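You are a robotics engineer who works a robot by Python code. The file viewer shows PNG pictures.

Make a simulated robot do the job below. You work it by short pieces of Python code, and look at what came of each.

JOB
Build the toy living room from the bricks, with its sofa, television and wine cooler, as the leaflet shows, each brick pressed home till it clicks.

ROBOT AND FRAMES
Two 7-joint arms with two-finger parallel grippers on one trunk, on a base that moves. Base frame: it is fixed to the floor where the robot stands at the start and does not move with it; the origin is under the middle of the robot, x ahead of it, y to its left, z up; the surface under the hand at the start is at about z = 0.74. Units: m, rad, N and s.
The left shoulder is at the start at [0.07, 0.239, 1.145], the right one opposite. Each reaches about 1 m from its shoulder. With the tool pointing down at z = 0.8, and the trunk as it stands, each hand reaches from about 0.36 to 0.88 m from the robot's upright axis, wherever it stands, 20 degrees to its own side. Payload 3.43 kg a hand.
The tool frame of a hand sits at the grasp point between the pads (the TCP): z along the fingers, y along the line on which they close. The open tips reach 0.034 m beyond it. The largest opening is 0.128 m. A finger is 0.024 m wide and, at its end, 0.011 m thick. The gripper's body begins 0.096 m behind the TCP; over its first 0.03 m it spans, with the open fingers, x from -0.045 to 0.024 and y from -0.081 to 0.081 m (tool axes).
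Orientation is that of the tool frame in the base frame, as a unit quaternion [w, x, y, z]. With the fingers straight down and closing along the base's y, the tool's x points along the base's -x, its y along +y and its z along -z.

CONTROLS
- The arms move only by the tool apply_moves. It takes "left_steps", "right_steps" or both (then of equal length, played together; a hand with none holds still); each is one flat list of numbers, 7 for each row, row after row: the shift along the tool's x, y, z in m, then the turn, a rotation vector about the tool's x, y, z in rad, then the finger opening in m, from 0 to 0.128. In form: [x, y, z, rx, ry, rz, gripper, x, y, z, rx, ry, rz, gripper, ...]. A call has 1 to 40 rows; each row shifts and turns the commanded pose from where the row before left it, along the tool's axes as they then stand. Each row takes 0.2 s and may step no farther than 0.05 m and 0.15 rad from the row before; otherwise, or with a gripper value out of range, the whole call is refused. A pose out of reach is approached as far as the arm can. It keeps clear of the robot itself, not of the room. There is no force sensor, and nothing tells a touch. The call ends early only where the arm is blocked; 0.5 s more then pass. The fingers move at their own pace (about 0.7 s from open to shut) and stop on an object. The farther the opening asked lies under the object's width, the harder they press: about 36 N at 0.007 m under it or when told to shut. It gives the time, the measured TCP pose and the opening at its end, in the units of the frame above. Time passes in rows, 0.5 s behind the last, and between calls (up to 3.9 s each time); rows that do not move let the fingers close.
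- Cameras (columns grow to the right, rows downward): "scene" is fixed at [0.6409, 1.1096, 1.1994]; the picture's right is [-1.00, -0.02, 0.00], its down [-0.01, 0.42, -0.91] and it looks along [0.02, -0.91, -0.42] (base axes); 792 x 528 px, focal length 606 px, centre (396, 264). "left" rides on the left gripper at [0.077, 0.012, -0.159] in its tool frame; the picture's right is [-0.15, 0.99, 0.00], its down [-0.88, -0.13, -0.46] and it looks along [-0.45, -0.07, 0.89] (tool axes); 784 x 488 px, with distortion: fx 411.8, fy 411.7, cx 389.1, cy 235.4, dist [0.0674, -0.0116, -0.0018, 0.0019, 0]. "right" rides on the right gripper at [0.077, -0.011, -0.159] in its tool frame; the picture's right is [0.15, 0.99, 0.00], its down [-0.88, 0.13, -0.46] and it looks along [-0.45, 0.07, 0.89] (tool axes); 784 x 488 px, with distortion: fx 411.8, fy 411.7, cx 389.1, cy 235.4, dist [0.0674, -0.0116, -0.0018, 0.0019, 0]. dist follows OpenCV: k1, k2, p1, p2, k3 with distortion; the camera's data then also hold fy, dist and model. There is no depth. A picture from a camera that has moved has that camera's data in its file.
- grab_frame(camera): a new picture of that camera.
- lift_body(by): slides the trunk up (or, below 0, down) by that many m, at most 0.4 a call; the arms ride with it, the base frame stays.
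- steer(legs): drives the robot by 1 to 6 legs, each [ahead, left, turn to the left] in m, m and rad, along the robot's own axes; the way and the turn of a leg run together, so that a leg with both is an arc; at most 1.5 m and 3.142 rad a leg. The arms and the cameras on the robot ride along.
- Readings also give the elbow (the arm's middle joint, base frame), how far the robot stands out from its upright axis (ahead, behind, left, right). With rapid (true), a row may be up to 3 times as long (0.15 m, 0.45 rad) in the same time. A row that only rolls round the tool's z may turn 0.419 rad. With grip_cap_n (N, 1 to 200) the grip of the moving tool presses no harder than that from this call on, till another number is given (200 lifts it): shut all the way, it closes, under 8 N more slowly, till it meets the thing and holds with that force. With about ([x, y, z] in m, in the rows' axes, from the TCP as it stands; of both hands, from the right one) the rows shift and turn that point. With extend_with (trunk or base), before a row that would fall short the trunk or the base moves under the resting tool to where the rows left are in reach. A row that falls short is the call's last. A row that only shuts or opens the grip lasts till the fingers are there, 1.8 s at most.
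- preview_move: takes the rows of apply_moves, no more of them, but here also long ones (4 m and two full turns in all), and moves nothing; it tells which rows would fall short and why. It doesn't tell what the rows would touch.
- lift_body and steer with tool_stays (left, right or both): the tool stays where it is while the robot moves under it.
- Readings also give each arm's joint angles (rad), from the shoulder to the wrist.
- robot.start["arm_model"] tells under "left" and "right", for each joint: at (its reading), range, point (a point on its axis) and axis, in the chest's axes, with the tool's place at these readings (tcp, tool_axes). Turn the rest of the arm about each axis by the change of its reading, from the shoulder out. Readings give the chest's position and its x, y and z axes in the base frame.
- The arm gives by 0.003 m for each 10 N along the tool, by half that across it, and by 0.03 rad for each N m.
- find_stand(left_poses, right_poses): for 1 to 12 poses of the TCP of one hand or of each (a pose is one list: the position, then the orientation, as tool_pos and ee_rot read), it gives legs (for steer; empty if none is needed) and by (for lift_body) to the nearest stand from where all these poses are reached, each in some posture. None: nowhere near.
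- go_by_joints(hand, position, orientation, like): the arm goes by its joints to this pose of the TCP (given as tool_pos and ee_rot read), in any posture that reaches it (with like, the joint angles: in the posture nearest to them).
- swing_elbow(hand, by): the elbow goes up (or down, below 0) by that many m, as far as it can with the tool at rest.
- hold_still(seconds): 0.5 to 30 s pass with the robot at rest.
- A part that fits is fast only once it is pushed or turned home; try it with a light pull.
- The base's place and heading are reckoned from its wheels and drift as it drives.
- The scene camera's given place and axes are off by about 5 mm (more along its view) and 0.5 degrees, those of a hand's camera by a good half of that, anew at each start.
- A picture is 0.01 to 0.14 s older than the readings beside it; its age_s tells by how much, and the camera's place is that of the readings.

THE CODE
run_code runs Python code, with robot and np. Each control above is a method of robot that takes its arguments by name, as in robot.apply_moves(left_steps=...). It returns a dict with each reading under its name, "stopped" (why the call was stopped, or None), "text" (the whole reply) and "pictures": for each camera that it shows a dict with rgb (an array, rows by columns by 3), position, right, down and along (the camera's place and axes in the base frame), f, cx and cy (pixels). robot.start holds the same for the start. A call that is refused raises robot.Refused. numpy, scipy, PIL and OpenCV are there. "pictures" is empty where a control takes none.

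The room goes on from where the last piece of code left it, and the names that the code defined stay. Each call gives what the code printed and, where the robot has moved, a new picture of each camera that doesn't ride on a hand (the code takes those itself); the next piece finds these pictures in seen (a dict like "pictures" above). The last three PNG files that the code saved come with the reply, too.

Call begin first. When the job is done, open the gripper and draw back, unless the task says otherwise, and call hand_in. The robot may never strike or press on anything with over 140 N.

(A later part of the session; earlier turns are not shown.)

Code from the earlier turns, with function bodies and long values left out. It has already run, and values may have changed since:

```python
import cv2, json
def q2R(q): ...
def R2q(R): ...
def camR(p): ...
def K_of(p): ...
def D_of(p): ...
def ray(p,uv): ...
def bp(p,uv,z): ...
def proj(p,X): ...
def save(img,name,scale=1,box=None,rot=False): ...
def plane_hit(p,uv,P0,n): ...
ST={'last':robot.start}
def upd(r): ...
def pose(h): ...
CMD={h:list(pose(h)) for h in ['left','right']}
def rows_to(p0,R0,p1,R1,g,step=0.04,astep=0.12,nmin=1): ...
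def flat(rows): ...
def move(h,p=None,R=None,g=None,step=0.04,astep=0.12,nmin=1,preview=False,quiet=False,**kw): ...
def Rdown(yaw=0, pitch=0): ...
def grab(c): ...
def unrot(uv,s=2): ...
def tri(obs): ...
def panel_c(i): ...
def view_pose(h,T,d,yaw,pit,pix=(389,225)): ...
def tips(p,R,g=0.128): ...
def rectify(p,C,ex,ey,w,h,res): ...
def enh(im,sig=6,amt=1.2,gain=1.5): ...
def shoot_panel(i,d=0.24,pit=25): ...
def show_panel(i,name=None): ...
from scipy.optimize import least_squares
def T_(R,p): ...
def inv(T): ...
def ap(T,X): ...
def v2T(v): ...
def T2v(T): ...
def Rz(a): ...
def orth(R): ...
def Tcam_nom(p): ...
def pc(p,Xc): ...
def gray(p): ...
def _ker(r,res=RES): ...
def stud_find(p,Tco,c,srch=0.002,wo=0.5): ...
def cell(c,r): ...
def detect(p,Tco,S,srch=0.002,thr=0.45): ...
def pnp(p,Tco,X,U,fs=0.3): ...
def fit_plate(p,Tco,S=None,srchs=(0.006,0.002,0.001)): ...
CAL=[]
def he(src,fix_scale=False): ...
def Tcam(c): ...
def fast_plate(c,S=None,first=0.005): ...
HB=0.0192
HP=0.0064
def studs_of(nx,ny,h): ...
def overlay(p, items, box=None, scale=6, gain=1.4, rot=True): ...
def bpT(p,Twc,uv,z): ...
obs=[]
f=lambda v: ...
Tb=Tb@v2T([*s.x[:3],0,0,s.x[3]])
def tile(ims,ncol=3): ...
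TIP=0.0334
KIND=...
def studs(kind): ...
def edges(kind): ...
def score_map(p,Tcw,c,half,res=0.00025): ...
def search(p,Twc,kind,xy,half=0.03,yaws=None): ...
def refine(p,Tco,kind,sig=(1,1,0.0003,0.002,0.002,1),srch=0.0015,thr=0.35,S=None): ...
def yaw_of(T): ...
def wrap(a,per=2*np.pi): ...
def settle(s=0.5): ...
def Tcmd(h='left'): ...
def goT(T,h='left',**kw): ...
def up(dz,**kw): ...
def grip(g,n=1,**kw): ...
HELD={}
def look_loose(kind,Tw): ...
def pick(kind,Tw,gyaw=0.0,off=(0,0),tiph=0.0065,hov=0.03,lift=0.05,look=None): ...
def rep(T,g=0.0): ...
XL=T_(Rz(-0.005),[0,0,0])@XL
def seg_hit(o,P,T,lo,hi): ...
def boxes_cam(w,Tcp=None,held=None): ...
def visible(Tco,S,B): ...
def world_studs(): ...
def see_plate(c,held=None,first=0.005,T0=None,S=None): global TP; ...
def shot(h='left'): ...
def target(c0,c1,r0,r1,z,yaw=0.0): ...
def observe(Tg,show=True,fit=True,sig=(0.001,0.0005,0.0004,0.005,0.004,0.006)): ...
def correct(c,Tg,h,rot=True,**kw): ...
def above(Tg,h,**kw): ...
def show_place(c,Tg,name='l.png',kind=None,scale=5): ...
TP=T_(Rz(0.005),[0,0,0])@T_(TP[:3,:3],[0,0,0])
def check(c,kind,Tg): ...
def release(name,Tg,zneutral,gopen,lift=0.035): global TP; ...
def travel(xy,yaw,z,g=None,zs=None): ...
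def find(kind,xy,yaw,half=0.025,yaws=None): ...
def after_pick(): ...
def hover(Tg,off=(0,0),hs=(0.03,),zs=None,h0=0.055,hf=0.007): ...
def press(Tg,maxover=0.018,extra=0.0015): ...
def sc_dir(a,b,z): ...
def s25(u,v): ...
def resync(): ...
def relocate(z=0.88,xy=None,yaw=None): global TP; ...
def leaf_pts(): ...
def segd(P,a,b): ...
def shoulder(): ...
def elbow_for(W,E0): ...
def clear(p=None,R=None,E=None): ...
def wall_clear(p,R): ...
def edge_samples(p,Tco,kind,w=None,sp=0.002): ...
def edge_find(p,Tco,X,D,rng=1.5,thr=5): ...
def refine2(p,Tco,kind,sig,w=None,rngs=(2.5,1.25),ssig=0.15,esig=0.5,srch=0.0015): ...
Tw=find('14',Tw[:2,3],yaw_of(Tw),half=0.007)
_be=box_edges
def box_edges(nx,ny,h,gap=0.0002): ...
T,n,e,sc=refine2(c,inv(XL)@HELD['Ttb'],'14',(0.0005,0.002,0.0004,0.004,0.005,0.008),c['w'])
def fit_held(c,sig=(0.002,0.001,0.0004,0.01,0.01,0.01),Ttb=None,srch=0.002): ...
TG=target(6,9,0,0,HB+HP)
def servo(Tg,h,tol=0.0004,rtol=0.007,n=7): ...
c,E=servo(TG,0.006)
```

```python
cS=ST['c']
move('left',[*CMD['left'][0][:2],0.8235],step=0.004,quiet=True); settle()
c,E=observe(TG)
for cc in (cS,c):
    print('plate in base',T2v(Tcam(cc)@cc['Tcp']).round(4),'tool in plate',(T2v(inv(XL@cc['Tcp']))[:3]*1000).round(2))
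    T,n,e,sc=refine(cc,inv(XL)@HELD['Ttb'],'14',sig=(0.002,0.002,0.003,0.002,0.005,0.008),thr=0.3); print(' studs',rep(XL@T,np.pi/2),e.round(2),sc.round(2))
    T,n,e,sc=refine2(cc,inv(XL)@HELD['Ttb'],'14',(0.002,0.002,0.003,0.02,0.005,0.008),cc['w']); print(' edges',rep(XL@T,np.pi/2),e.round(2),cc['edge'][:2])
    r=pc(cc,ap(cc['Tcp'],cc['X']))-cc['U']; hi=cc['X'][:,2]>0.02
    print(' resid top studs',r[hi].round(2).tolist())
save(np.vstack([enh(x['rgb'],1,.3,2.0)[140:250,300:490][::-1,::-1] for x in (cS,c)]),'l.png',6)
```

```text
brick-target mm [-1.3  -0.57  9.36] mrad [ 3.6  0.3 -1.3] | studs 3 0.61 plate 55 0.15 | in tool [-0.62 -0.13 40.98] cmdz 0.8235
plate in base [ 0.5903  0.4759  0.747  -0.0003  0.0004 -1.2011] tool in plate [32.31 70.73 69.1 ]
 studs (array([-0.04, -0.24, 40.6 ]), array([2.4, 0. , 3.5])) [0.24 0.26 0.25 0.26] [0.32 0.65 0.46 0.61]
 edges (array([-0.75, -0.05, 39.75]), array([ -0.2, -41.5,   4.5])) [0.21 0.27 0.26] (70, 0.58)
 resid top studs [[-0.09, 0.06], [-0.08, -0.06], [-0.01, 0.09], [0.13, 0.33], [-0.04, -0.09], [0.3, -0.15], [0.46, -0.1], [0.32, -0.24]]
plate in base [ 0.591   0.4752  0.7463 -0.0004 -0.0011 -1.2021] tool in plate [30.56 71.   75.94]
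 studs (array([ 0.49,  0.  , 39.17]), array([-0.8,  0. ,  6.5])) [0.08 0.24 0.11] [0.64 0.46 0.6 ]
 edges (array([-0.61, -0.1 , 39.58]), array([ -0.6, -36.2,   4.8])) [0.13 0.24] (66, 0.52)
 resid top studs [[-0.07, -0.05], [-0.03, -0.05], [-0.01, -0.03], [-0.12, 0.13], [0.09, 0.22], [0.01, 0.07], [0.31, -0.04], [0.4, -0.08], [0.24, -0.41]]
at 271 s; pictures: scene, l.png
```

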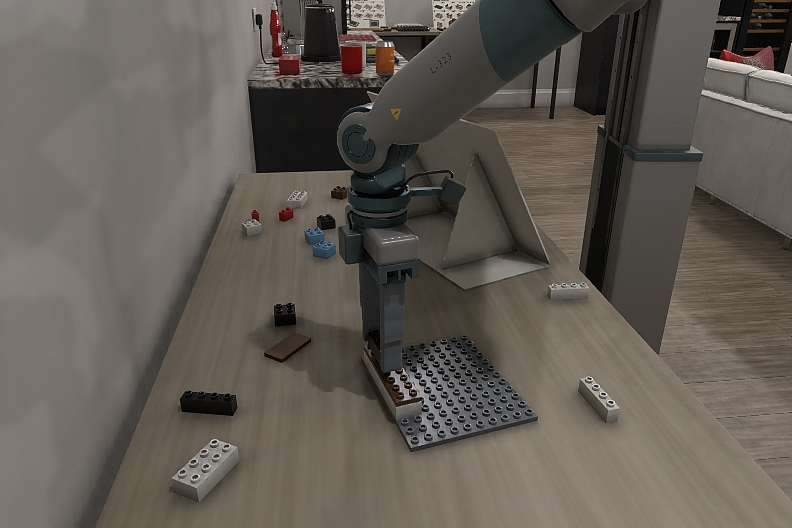

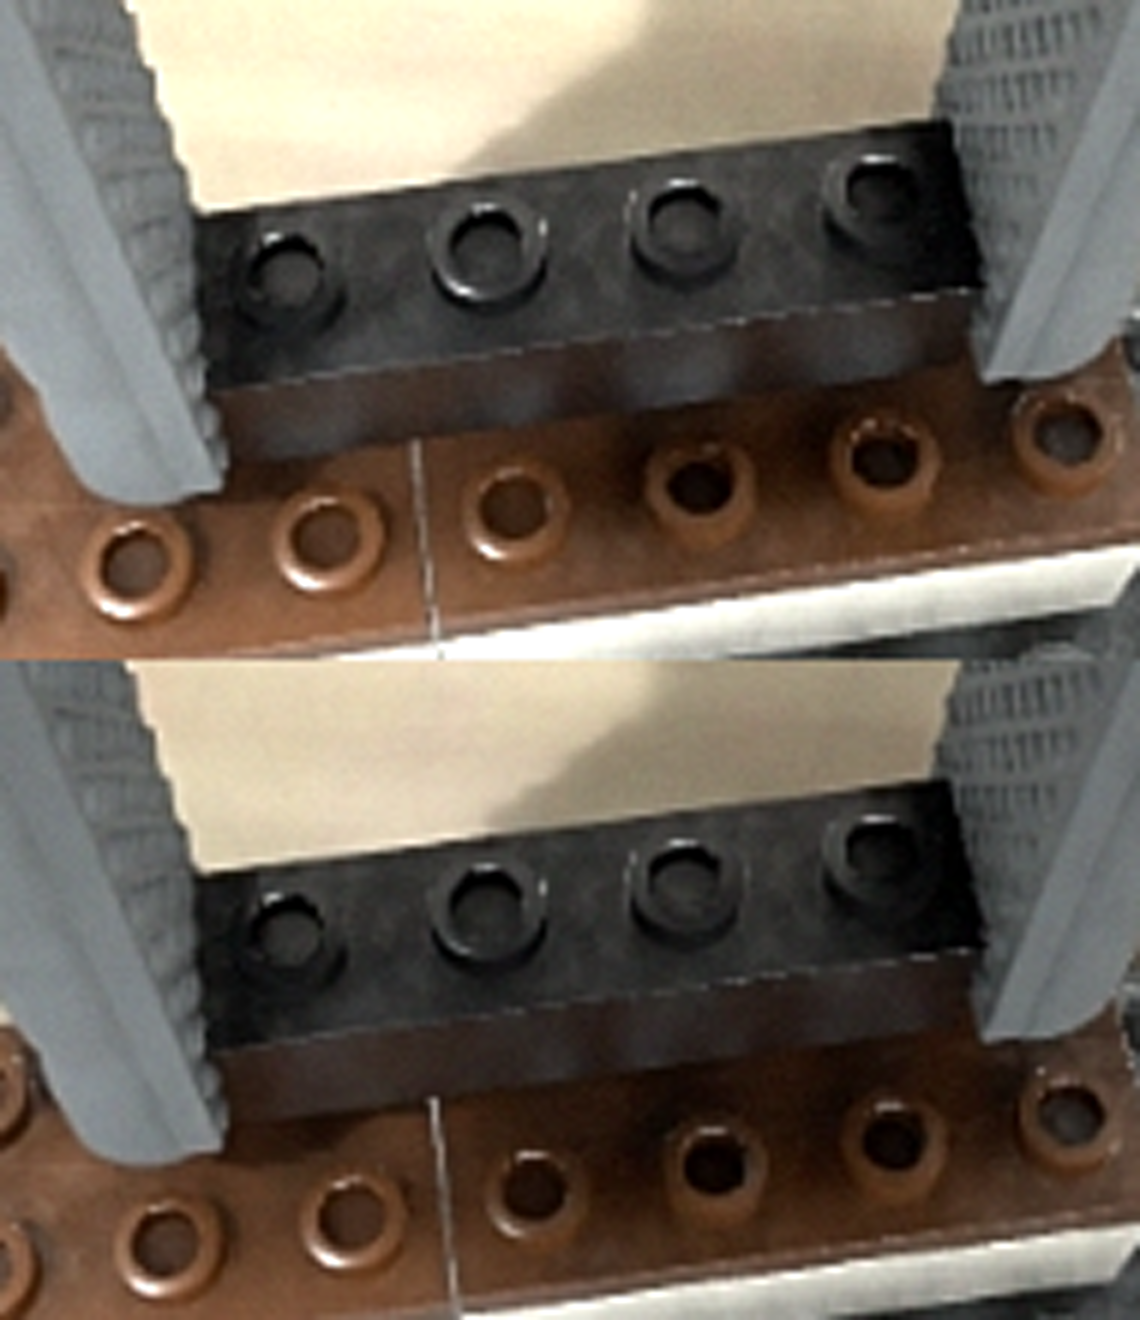

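```python
def tool_in_plate(c): return inv(XL@c['Tcp'])
def touchdown(spot,byaw=0.0,regrip=False,tiph=0.0065,zs=None):
    kind=HELD['kind']; Tg=T_(Rz(byaw),[spot[0],spot[1],-HP])
    Tt=TP@Tg@T_(np.eye(3),[0,0,0.012])@inv(HELD['Ttb']); yaw=wrap(yaw_of(Tt)-np.pi)
    if yaw>2.4: yaw-=2*np.pi
    travel(Tt[:2,3],yaw,Tt[2,3],zs=zs)
    c,E=observe(Tg,fit=False); correct(c,Tg,0.003,step=0.006)
    c,E=observe(Tg,fit=False); correct(c,Tg,-0.0022,step=0.003,rot=False)
    c,E=observe(Tg,fit=False)
    if regrip:
        w=c['w']; grip(w+0.010); settle()
        c=shot(); see_plate(c,c.get('Tcb',inv(XL)@HELD['Ttb']))
        Tn=tool_in_plate(c); want=T_(Rz(byaw)@Rdown(HELD['gyaw']),[Tn[0,3],Tn[1,3],-HP+tiph+TIP])
        goT(Tcmd()@inv(Tn)@want,quiet=True); settle(); grip(0.0); settle()
        c=shot(); see_plate(c,inv(XL)@HELD['Ttb'])
    # the brick now stands on the table: 3-DOF fit
    Tpb=tool_in_plate(c)@HELD['Ttb']; Tpb=T_(Rz(yaw_of(Tpb)),[Tpb[0,3],Tpb[1,3],-HP])
    sig=(0.003,0.003,0.00003,0.0005,0.0005,0.02 if kind!='11' else 1e-4)
    out=[]
    if kind!='tile':
        T,n,e,sc=refine(c,c['Tcp']@Tpb,kind,sig=sig,thr=0.3); print(' studs',rep(XL@T,HELD['gyaw']),e.round(2),sc.round(2))
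    T,n,e,sc=refine2(c,c['Tcp']@Tpb,kind,sig,c['w'],esig=0.8); print(' both ',rep(XL@T,HELD['gyaw']),e.round(2),c['edge'][:2])
    HELD['Ttb']=XL@T; HELD['zsig']=0.00005; HELD['cT']=c
    save(overlay(c,[(T,edges(kind),studs(kind),(255,0,0))],scale=6),'h.png')
    up(0.012,step=0.006,quiet=True)
HELD['Ttb']=T_(HELD['Ttb'][:3,:3],[-0.0002,-0.0001,0.040])
touchdown((-0.03,0.115),regrip=True,zs=0.85)
```

```text
at [0.6874 0.5469 0.7893] elbow [0.4433, 0.571, 1.2629] q [0.674, 1.339, -1.449, 1.508, 1.386, -0.812, 0.597]
 brick-target mm [-0.57  1.51  8.68] mrad [-3.5 -1.8  1.2] | studs 0 0.0 plate 35 0.23 | in tool [-0.2 -0.1 40. ] cmdz 0.7915
 brick-target mm [-0.18 -0.01  4.  ] mrad [-2.9 -1.3  1.6] | studs 0 0.0 plate 37 0.24 | in tool [-0.2 -0.1 40. ] cmdz 0.7859
 brick-target mm [ 0.09 -0.65 -0.64] mrad [3.1 0.9 2.4] | studs 0 0.0 plate 37 0.25 | in tool [-0.2 -0.1 40. ] cmdz 0.7797
 studs (array([-0.67, -0.06, 40.12]), array([ 0.3, -1.3, -5.9])) [0.45 0.06 0.1  0.1 ] [0.41 0.74 0.58 0.73]
 both  (array([-1.03, -0.06, 40.11]), array([ 0.3, -1.5,  0.3])) [0.77 0.64 0.37] (65, 0.77)
at 281 s; pictures: scene, h.png
```

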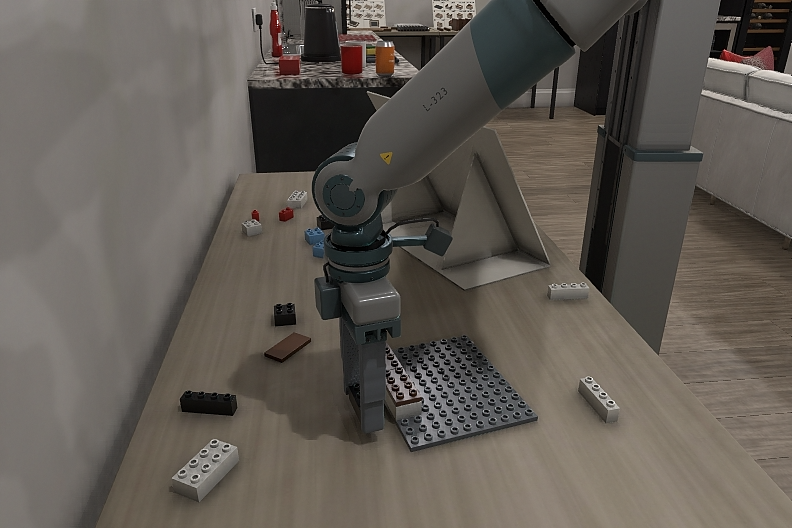

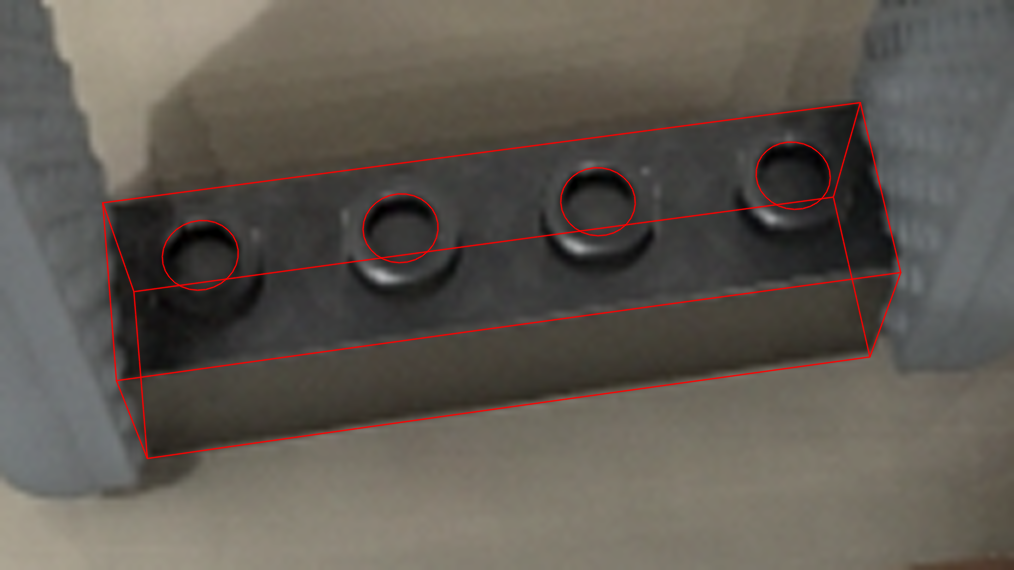

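```python
_es=edge_samples
def edge_samples(p,Tco,kind,w=None,sp=0.002):
    X,D=_es(p,Tco,kind,w,sp)
    V=ap(Tco,edges(kind).reshape(-1,3)); V=(V[:,:2]/V[:,2:]*412).astype(np.float32); hull=cv2.convexHull(V)
    U=ap(Tco,X); U=U[:,:2]/U[:,2:]*412
    k=np.array([abs(cv2.pointPolygonTest(hull,(float(u[0]),float(u[1])),True))<0.1 for u in U],bool)
    return X[k],D[k]
def sil_fit(c,Tco,kind,sig,w=None,rngs=(2.5,1.25,1.25),esig=0.4):
    T0=Tco.copy(); v=np.zeros(7); sig=np.r_[sig,0.3]
    for rg in rngs:
        T=T0@v2T(v[:6]); Xe,Ue,Ne,Ge=edge_find(c,T,*edge_samples(c,T,kind,w),rng=rg)
        ctr=pc(c,ap(T,[0,0,KIND[kind][2]/2])); Ne=Ne*np.sign(((Ue-ctr)*Ne).sum(1))[:,None]
        we=np.clip(Ge/20,0.2,1)/esig
        f=lambda v:np.r_[(((pc(c,ap(T0@v2T(v[:6]),Xe))-Ue)*Ne).sum(1)-v[6])*we,v/sig]
        v=least_squares(f,v,loss='soft_l1',f_scale=1.5,x_scale=[.001]*3+[.01]*3+[1]).x
    T=T0@v2T(v[:6]); ee=((pc(c,ap(T,Xe))-Ue)*Ne).sum(1)-v[6]
    return T,len(Xe),round(float(ee.std()),2),round(float(v[6]),2)
move('left',CMD['left'][0]+[0.03,0.01,0.05],step=0.02,quiet=True); c=shot()
sig=(0.003,0.003,0.00003,0.0005,0.0005,0.02)
for cc in (HELD['cT'],c):
    T,n,s,sh=sil_fit(cc,inv(XL)@HELD['Ttb'],'14',sig,cc['w']); print(rep(XL@T,np.pi/2),n,s,sh)
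    T2,n,e,sc=refine(cc,inv(XL)@HELD['Ttb'],'14',sig=sig,thr=0.3); print(' studs',rep(XL@T2,np.pi/2),e.round(2),sc.round(2))
save(np.vstack([overlay(c,[(T,edges('14'),studs('14'),(255,0,0))],[310,160,480,245],7,2.2),overlay(c,[(T,[],[],(255,0,0))],[310,160,480,245],7,2.2)]),'h.png')
```

```text
(array([-1.13, -0.06, 40.11]), array([ 0.3, -1.5, -5.6])) 41 0.15 0.21
 studs (array([-0.67, -0.06, 40.12]), array([ 0.3, -1.5, -6. ])) [0.44 0.06 0.1  0.1 ] [0.41 0.74 0.58 0.73]
(array([-1.13, -0.06, 40.11]), array([ 0.3, -1.5, -5.5])) 57 0.09 0.22
 studs (array([-0.68, -0.09, 40.12]), array([ 0.3, -1.5, -4.6])) [0.48 0.11 0.12 0.09] [0.35 0.71 0.58 0.7 ]
at 283 s; pictures: scene, h.png
```

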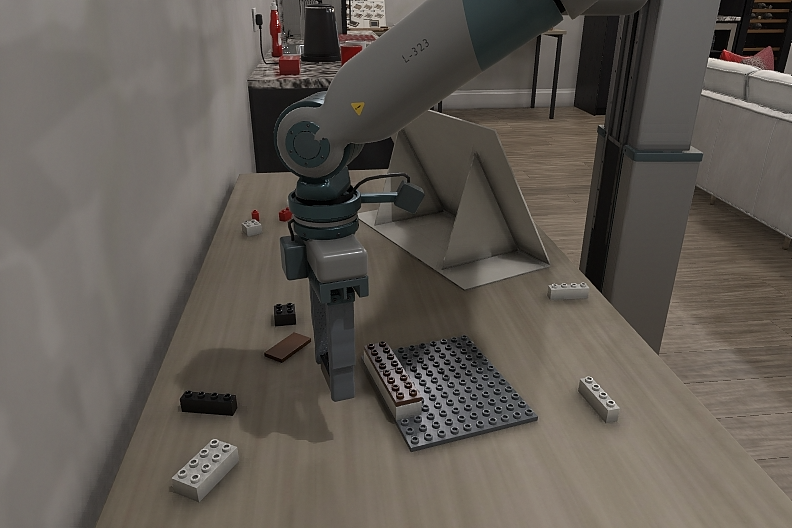

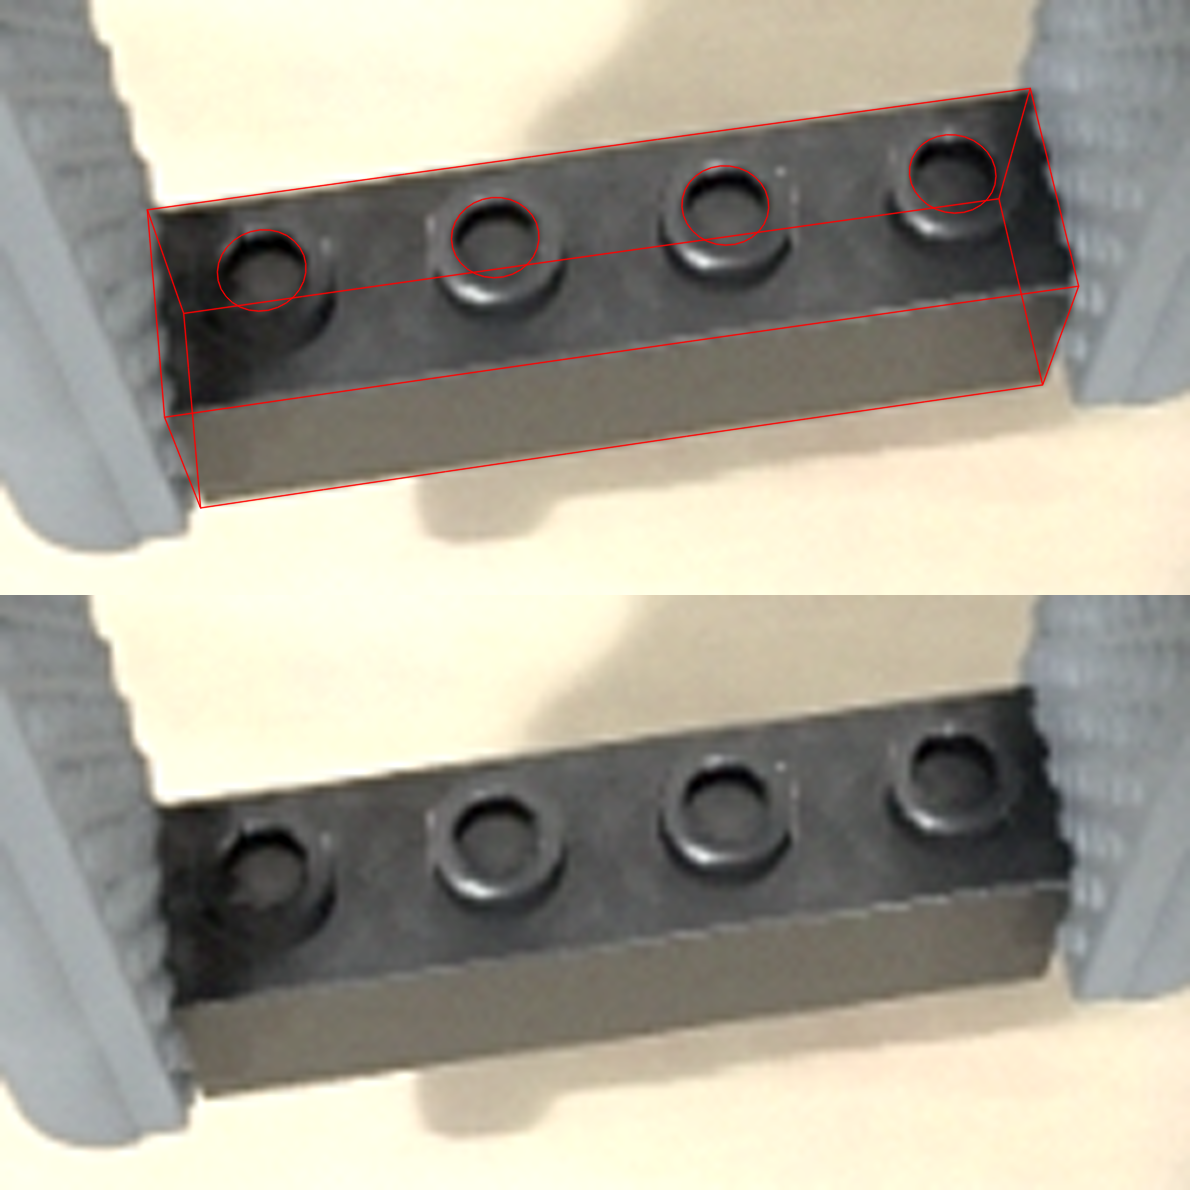

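```python
def multi(kind,Tb,views,name):
    v=np.zeros(5)
    for it in range(3):
        O=[]
        for c in views:
            T=c['Tcp']@Tb@v2T([v[0],v[1],v[2],0,0,v[3]])
            Xe,Ue,Ne,Ge=edge_find(c,T,*edge_samples(c,T,kind,c.get('w',0.128)),rng=1.5,thr=8)
            ctr=pc(c,ap(T,[0,0,KIND[kind][2]/2])); Ne=Ne*np.sign(((Ue-ctr)*Ne).sum(1))[:,None]
            O.append((c,Xe,Ue,Ne))
        f=lambda v:np.concatenate([((pc(c,ap(c['Tcp']@Tb@v2T([v[0],v[1],v[2],0,0,v[3]]),Xe))-Ue)*Ne).sum(1)-v[4] for c,Xe,Ue,Ne in O])
        v=least_squares(f,v,loss='soft_l1',f_scale=0.2,x_scale=[.001]*3+[.01,1]).x
    print(name,'body offset vs stud-based pose (mm)',(v[:3]*1000).round(2),'shrink px',v[4].round(2),'rms',f(v).std().round(2),len(f(v)))
multi('24',Tb,[o[0] for o in obs],'white')
KIND['base']=(12,10,HP)
_studs=studs
def studs(kind): return np.zeros((0,3)) if kind=='base' else _studs(kind)
vs=[c for c in CAL]
for c in vs: c['w']=0.128
def base_edges():
    v=np.zeros(4); E=box_edges(12,10,HP); Tb0=T_(np.eye(3),[0,0,-HP])
    multi('base',Tb0,vs,'baseplate')
base_edges()
c=obs[-2][0]
save(overlay(c,[(c['Tcp']@Tb,box_edges(4,2,HB),studs('24'),(255,0,0))],scale=12,gain=1.0),'h.png')
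```

```text
white body offset vs stud-based pose (mm) [ 0.18 -0.17  0.31] shrink px 0.22 rms 0.18 472
baseplate body offset vs stud-based pose (mm) [ 0.1  -0.01  0.18] shrink px 0.02 rms 0.39 1641
at 283 s; pictures: h.png
```

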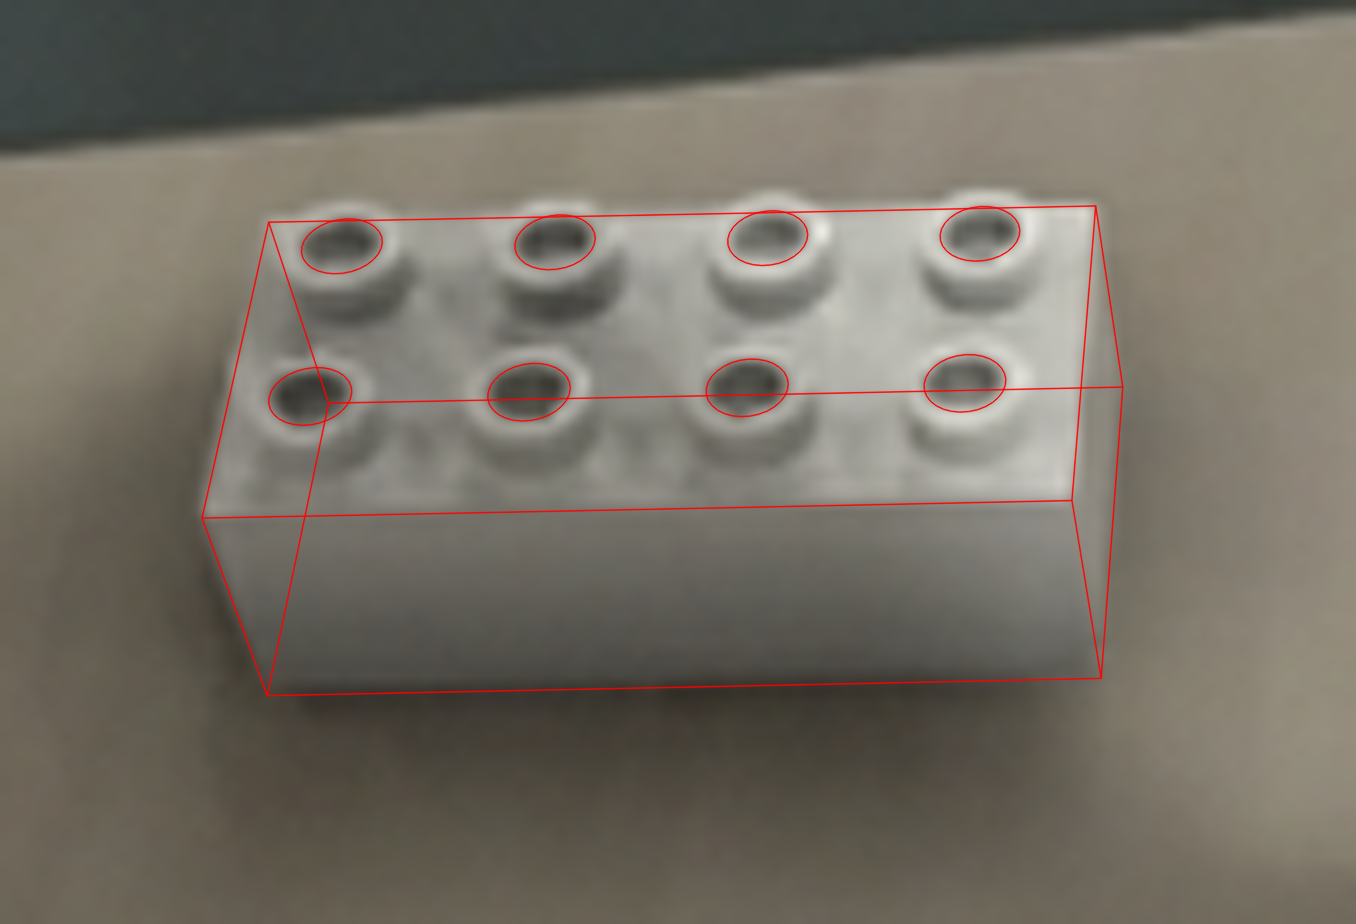

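```python
def observe(Tg,show=True,fit=True,sig=(0.001,0.0005,0.0004,0.005,0.004,0.006)):
    c=shot()
    Tcb=inv(XL)@HELD['Ttb']; n=0; e=np.zeros(1); Tm=Tcb
    if fit and HELD['kind']!='tile':
        Tm,n,e,sc=fit_held(c,sig=sig)
        if not HELD.get('fixed'): Tcb=Tm
    Tcp,m,e2=see_plate(c,Tcb); c['Tcb']=Tcb
    E=inv(Tg)@inv(Tcp)@Tcb; v=T2v(E)*1000
    if show: print(' err mm',v[:3].round(2),'mrad',v[3:].round(0),'| studs',n,e.max().round(2),'plate',m,e2,'| in tool',((XL@Tm)[:3,3]*1000).round(2),'cmdz',round(CMD['left'][0][2],4))
    ST['c']=c
    return c,E
def press(Tg,maxover=0.016,extra=0.0015,hf=0.0058):
    for attempt in range(4):
        c=ST['c']; E=inv(Tg)@inv(c['Tcp'])@c['Tcb']
        z0=CMD['left'][0][2]-E[2,3]; ST['z0']=z0
        p=CMD['left'][0].copy(); p[2]=z0+0.0015; move('left',p,step=0.002,quiet=True); settle()
        c,E=observe(Tg)
        if E[2,3]<0.00385 and np.hypot(*E[:2,3])<0.0005: break
        print(' not engaged, again'); p[2]=z0+hf+0.001; move('left',p,step=0.003,quiet=True); settle(); servo(Tg,hf,tol=0.0003)
    else:
        show_place(ST['c'],Tg); return False
    for dz in np.arange(-0.002,-maxover-1e-4,-0.0025):
        p=CMD['left'][0].copy(); p[2]=z0+dz; move('left',p,step=0.002,quiet=True); settle()
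        c,E=observe(Tg)
        if E[2,3]<0.0006:
            if extra: up(-extra,quiet=True); settle(); c,E=observe(Tg)
            show_place(c,Tg); return True
        if np.hypot(*E[:2,3])>0.0007: print('misaligned'); break
    show_place(c,Tg); return False
HELD['Ttb']=XL@T; HELD['Ttb'][0,3]+=0.00015; HELD['fixed']=True; HELD['edges']=False
c,E=hover(TG,hs=(0.016,),zs=0.86,h0=0.045,hf=0.0058)
ok=press(TG,maxover=0.012)
```

```text
at [0.6681 0.4715 0.8547] elbow [0.4257, 0.5796, 1.299] q [0.688, 1.44, -1.395, 1.871, 1.211, -0.949, 0.899]
 err mm [ 0.02  0.09 42.63] mrad [1. 3. 3.] | studs 3 0.09 plate 60 0.16 | in tool [-0.8  -0.15 40.11] cmdz 0.8567
 err mm [-0.15  0.86 16.06] mrad [-0.  3.  3.] | studs 3 0.11 plate 53 0.16 | in tool [-0.79 -0.15 40.11] cmdz 0.83
 err mm [ 0.79  0.43 16.27] mrad [-5. -5. -6.] | studs 4 0.35 plate 55 0.16 | in tool [-0.76 -0.17 40.13] cmdz 0.83
 err mm [-0.53 -0.33  5.87] mrad [7. 0. 3.] | studs 4 0.36 plate 52 0.13 | in tool [-0.77 -0.17 40.13] cmdz 0.8195
 err mm [-0.38  0.2   7.13] mrad [-4.  4. -5.] | studs 4 0.37 plate 54 0.14 | in tool [-0.75 -0.17 40.13] cmdz 0.8207
 err mm [ 0.52 -0.39  5.36] mrad [ 2. -7.  3.] | studs 4 0.35 plate 52 0.15 | in tool [-0.76 -0.17 40.13] cmdz 0.8194
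 err mm [-0.7  -0.13  6.66] mrad [4. 1. 3.] | studs 3 0.09 plate 52 0.14 | in tool [-0.74 -0.13 40.11] cmdz 0.8211
 err mm [0.42 0.24 6.06] mrad [3. 1. 3.] | studs 4 0.36 plate 52 0.14 | in tool [-0.77 -0.17 40.13] cmdz 0.8203
 err mm [0.32 0.1  7.27] mrad [2. 1. 3.] | studs 3 0.09 plate 54 0.15 | in tool [-0.74 -0.15 40.11] cmdz 0.8213
 err mm [-0.1   0.3   3.22] mrad [-3.  4.  3.] | studs 4 0.38 plate 51 0.16 | in tool [-0.77 -0.16 40.13] cmdz 0.8155
 err mm [-0.07  0.34  1.73] mrad [-4.  6.  4.] | studs 4 0.4 plate 51 0.14 | in tool [-0.78 -0.16 40.12] cmdz 0.812
 err mm [-0.08  0.31  0.  ] mrad [-4.  5.  4.] | studs 4 0.45 plate 51 0.16 | in tool [-0.79 -0.14 40.13] cmdz 0.8095
 err mm [-0.08  0.31 -0.06] mrad [-4.  4.  4.] | studs 4 0.41 plate 51 0.14 | in tool [-0.78 -0.16 40.12] cmdz 0.808
at 299 s; pictures: scene, l.png
```

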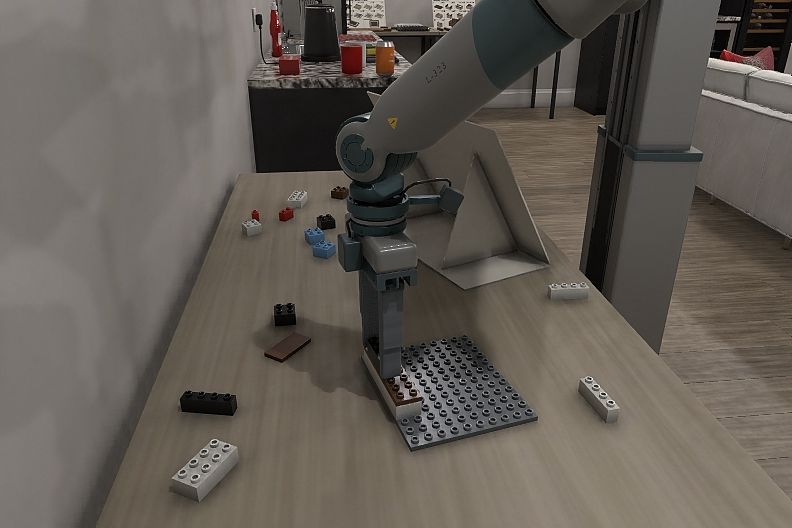

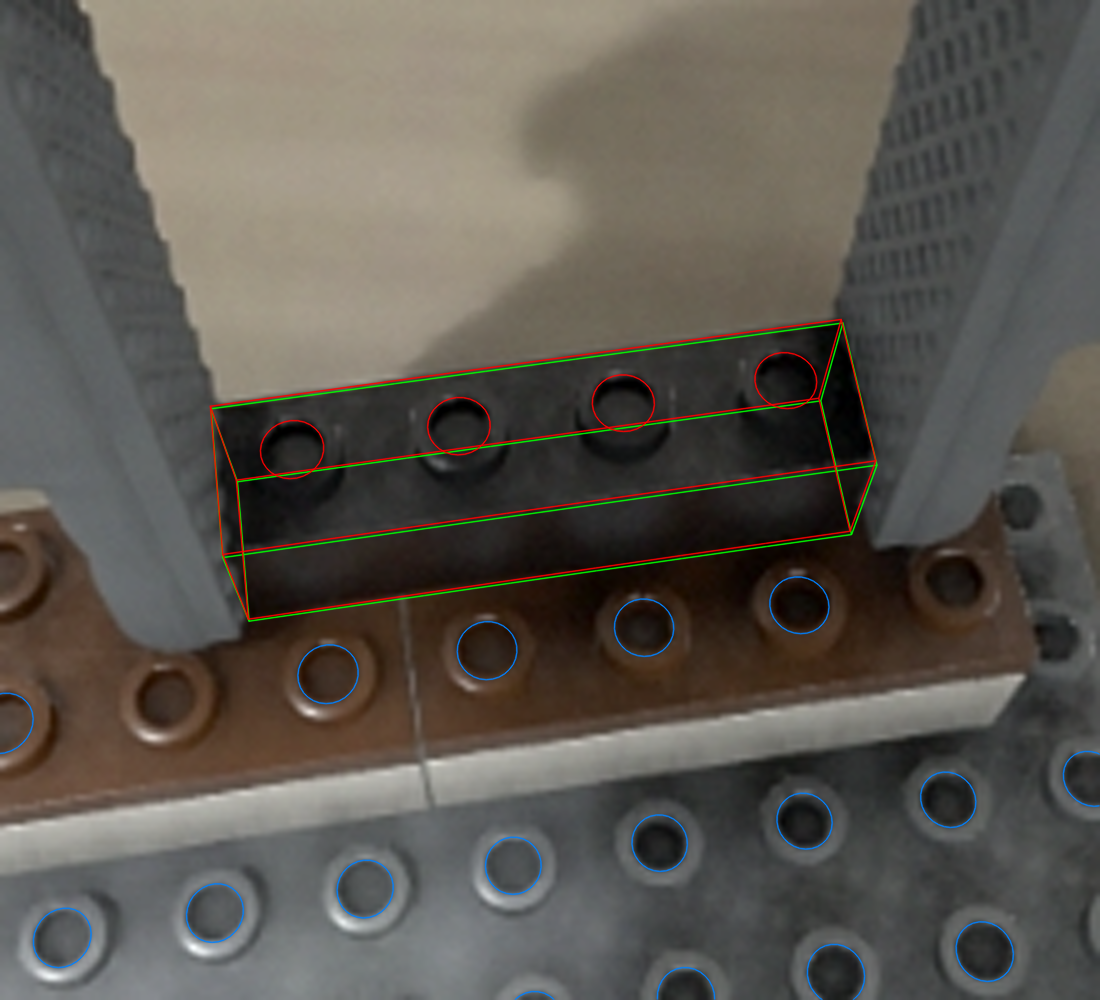

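```python
release('tv1',TG,ST['z0']-0.001,0.076)
print(wall_clear(np.array([0.873,0.525,0.78]),Rdown(-0.1)))
travel([0.85,0.525],-0.1,0.84,g=0.05,zs=0.88)
Tw=find('14',[0.87,0.527],-0.1)
```

```text
plate (59, 0.15) [ 0.5898  0.4755  0.7462 -0.0035  0.0014 -1.203 ]
 check: height if on grid 0.25 mm (resid 0.23 px, 4 studs); free fit [ 0.42  0.1  -0.03] [ -0.  -16.3  -2.4]
(0.028, 0.025)
 at [0.8512 0.5258 0.8392] elbow [0.5475, 0.5264, 1.2301] q [0.899, 1.084, -1.333, 1.194, 1.415, -1.122, 0.003]
 found 14 [ 0.8723  0.5281  0.7409 -0.     -0.0002 -0.0903] score 1.0 4 0.17
at 307 s; pictures: scene, l.png, f.png
```

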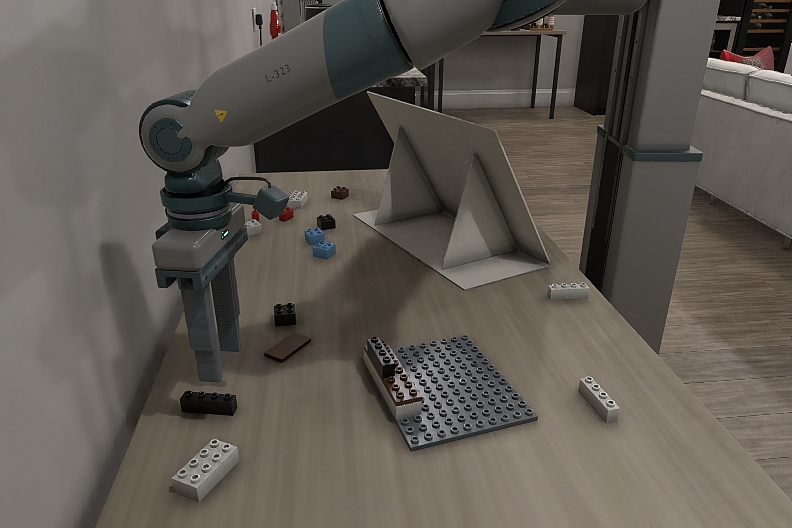

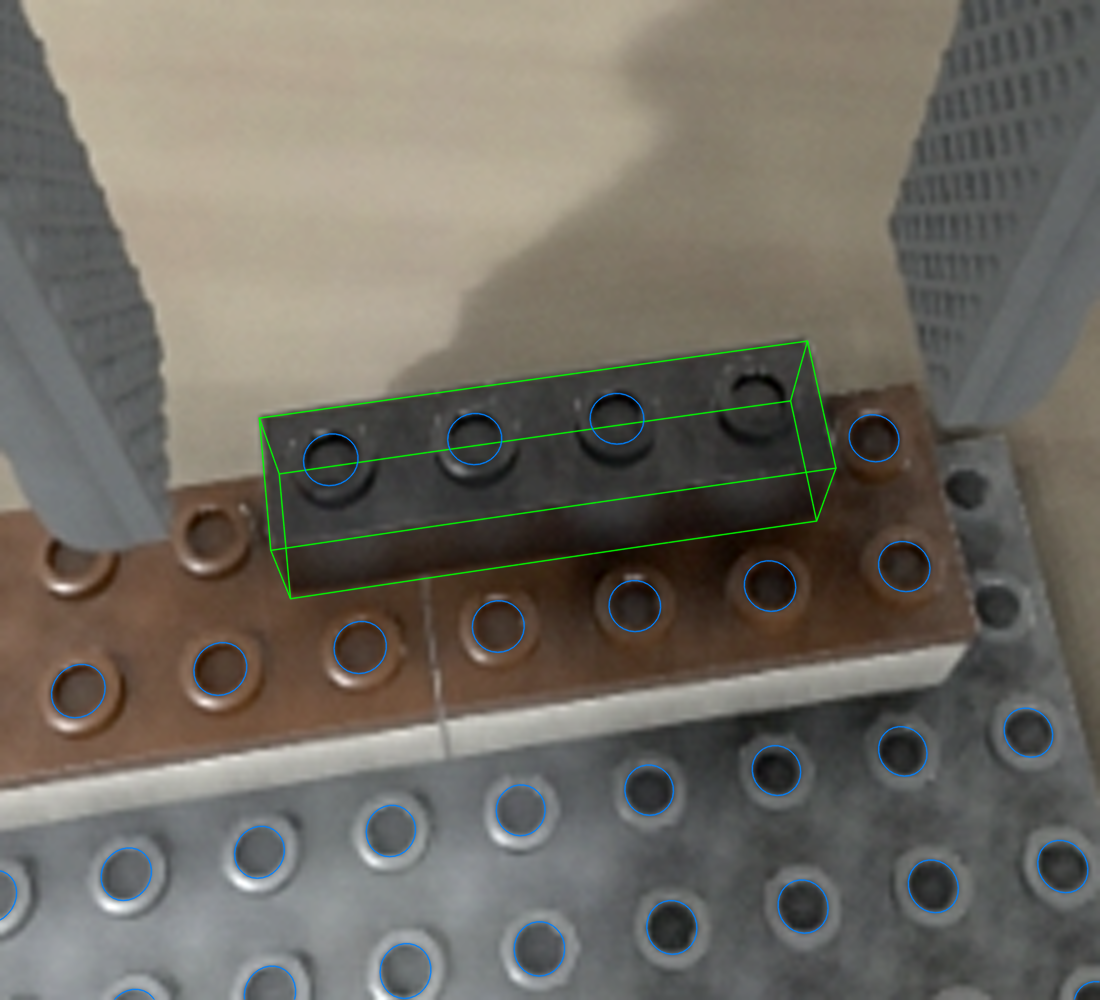

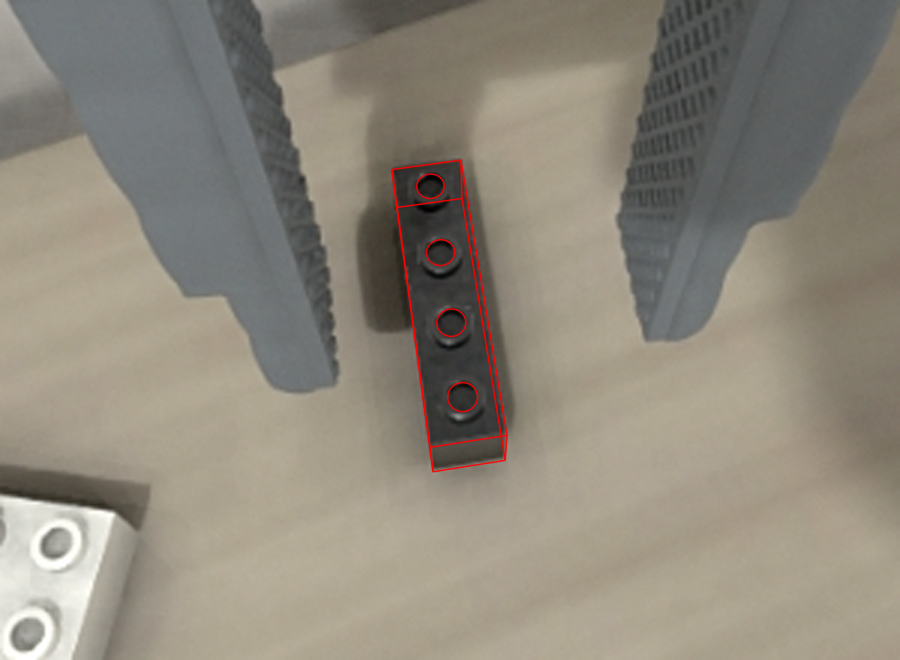

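```python
def touchdown(spot,byaw=0.0,zs=None):
    kind=HELD['kind']; Tg=T_(Rz(byaw),[spot[0],spot[1],-HP])
    Tt=TP@Tg@T_(np.eye(3),[0,0,0.014])@inv(HELD['Ttb']); yaw=wrap(yaw_of(Tt)-np.pi)
    if yaw>2.4: yaw-=2*np.pi
    travel(Tt[:2,3],yaw,Tt[2,3],zs=zs)
    c,E=observe(Tg,fit=False); correct(c,Tg,0.003,step=0.006)
    c,E=observe(Tg,fit=False); up(-(E[2,3]+0.0028),step=0.003,quiet=True); settle()
    c,E=observe(Tg,fit=False); z1=E[2,3]
    up(-0.0015,quiet=True); settle(); c,E=observe(Tg,fit=False)
    if abs(E[2,3]-z1)>0.0002: print(' !! not yet resting')
    Tpb=tool_in_plate(c)@HELD['Ttb']; Tpb=T_(Rz(yaw_of(Tpb)),[Tpb[0,3],Tpb[1,3],-HP])
    sig=np.array((0.003,0.0003,0.00003,0.0005,0.0005,0.006 if kind!='11' else 1e-4))
    if abs(np.sin(HELD['gyaw']))>0.7: sig=sig[[1,0,2,4,3,5]]
    T,n,s,sh=sil_fit(c,c['Tcp']@Tpb,kind,sig,c['w']); print(' silh ',rep(XL@T,HELD['gyaw']),n,s,sh)
    if kind!='tile':
        S=visible(c['Tcp']@Tpb,studs(kind),[(T_0,np.array(lo)+0.001,np.array(hi)-0.001) for T_0,lo,hi in boxes_cam(c['w'])[:5]])
        if len(S)==0: S=studs(kind)
        T,n,e,sc=refine(c,c['Tcp']@Tpb,kind,sig=sig,thr=0.35,S=S); print(' studs',rep(XL@T,HELD['gyaw']),e.round(2),sc.round(2))
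    HELD['Ttb']=XL@T; HELD['zsig']=0.00005; HELD['cT']=c; HELD['fixed']=True
    save(overlay(c,[(T,edges(kind),studs(kind),(255,0,0))],scale=6,gain=1.8),'h.png')
    up(0.014,step=0.006,quiet=True)
grip(0.04)
pick('14',Tw); after_pick()
move('left',CMD['left'][0]+[-0.05,0,0.02],quiet=True)
touchdown((0.0,0.122),zs=0.85)
```

```text
tool in brick [-21.   -4.1  64.8] yaw -0.0114 4 0.15
 tool in brick [ 1.3 -0.3 29. ] yaw 0.003 4 0.34
 tool in brick [-0.  -0.4 11.1] yaw -0.0011 4 0.08
 tool in brick [0.5 0.3 6.4] 4
 width 0.0146 0.0146
 held (array([ 0.21, -0.2 , 39.53]), array([-0.5, -3.1,  1.1])) 4 [0.07 0.33 0.23 0.15] [0.95 0.72 0.63 0.74]
 held (array([ 0.19, -0.19, 39.55]), array([-0.4, -3.1,  0.6])) 4 [0.08 0.27 0.15 0.15] [0.93 0.71 0.62 0.72]
 at [0.7041 0.5204 0.7903] elbow [0.4554, 0.5635, 1.2542] q [0.707, 1.309, -1.457, 1.545, 1.328, -0.848, -0.892]
 err mm [-0.98  1.27 11.04] mrad [ 0. -3.  3.] | studs 0 0.0 plate 76 0.1 | in tool [ 0.19 -0.19 39.55] cmdz 0.7931
 err mm [0.54 0.47 3.24] mrad [ 0. -3.  3.] | studs 0 0.0 plate 73 0.11 | in tool [ 0.19 -0.19 39.55] cmdz 0.7851
 err mm [0.17 0.44 0.12] mrad [-0. -3.  4.] | studs 0 0.0 plate 71 0.1 | in tool [ 0.19 -0.19 39.55] cmdz 0.779
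 err mm [0.16 0.6  0.15] mrad [-0. -3.  4.] | studs 0 0.0 plate 73 0.1 | in tool [ 0.19 -0.19 39.55] cmdz 0.7775
 silh  (array([-0.09, -0.04, 39.7 ]), array([-0.6,  0. , -1.1])) 38 0.26 0.11
 studs (array([ 0.09, -0.27, 39.7 ]), array([-0.7, -0.1,  0.5])) [0.1  0.14 0.22 0.09] [0.9  0.78 0.8  0.81]
at 323 s; pictures: scene, h.png
```

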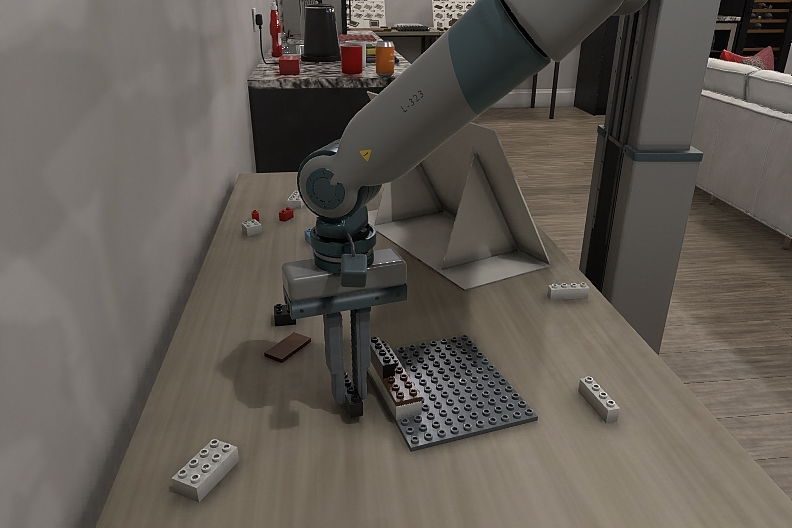

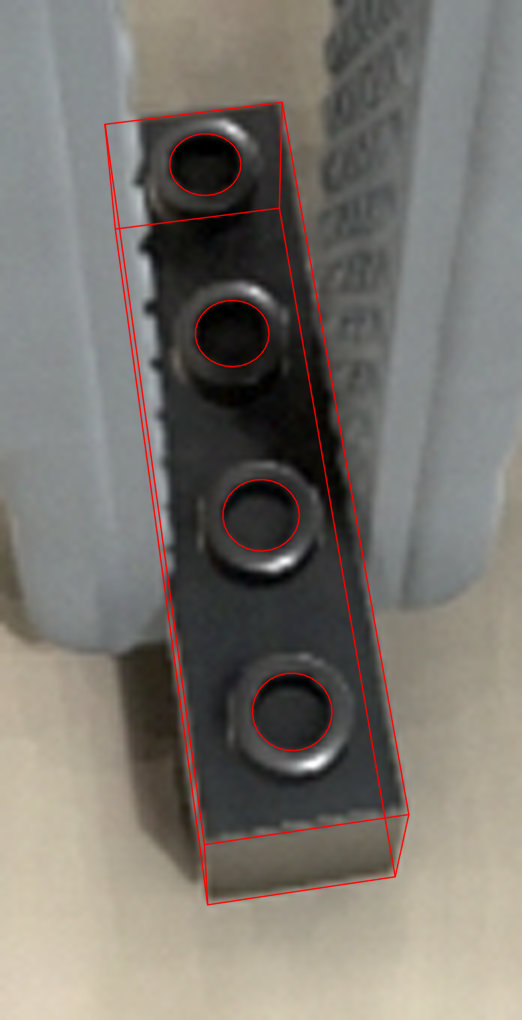

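```python
TG=target(6,9,0,0,2*HB+HP)
c,E=hover(TG,hs=(0.016,),zs=0.88,h0=0.04,hf=0.0058)
ok=press(TG,maxover=0.012)
if ok: release('tv2',TG,ST['z0']-0.001,0.03)
```

```text
at [0.6694 0.4716 0.8684] elbow [0.4173, 0.5823, 1.3076] q [0.719, 1.461, -1.403, 1.892, 1.227, -0.963, -0.674]
 err mm [-1.39  1.24 37.64] mrad [ 1. -0.  3.] | studs 4 0.24 plate 81 0.1 | in tool [ 0.05 -0.28 39.69] cmdz 0.8704
 err mm [ 0.61  0.23 15.94] mrad [ 1. -0.  3.] | studs 4 0.22 plate 78 0.11 | in tool [ 0.06 -0.28 39.69] cmdz 0.8488
 err mm [0.7  0.89 6.06] mrad [-0.  0. -5.] | studs 4 0.24 plate 74 0.08 | in tool [ 0.05 -0.27 39.69] cmdz 0.8387
 err mm [ 0.12 -0.16  5.62] mrad [-1.  0.  3.] | studs 4 0.2 plate 73 0.1 | in tool [ 0.06 -0.26 39.69] cmdz 0.8384
 err mm [0.06 0.26 3.7 ] mrad [-0.  1.  3.] | studs 4 0.2 plate 78 0.1 | in tool [ 0.06 -0.25 39.69] cmdz 0.8343
 err mm [0.06 0.24 3.01] mrad [3. 1. 4.] | studs 4 0.23 plate 77 0.1 | in tool [ 0.05 -0.26 39.69] cmdz 0.8308
 err mm [0.02 0.27 0.35] mrad [-1.  1.  3.] | studs 4 0.22 plate 76 0.12 | in tool [ 0.04 -0.26 39.69] cmdz 0.8283
 err mm [0.04 0.27 0.28] mrad [-0.  1.  3.] | studs 4 0.23 plate 76 0.12 | in tool [ 0.05 -0.27 39.69] cmdz 0.8268
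 plate (86, 0.14) [ 0.5885  0.4746  0.7476  0.0001  0.0024 -1.2072]
 check: height if on grid 0.10 mm (resid 0.53 px, 4 studs); free fit [0.1  0.25 0.16] [ 0.  -4.   3.5]
at 338 s; pictures: scene, l.png
```

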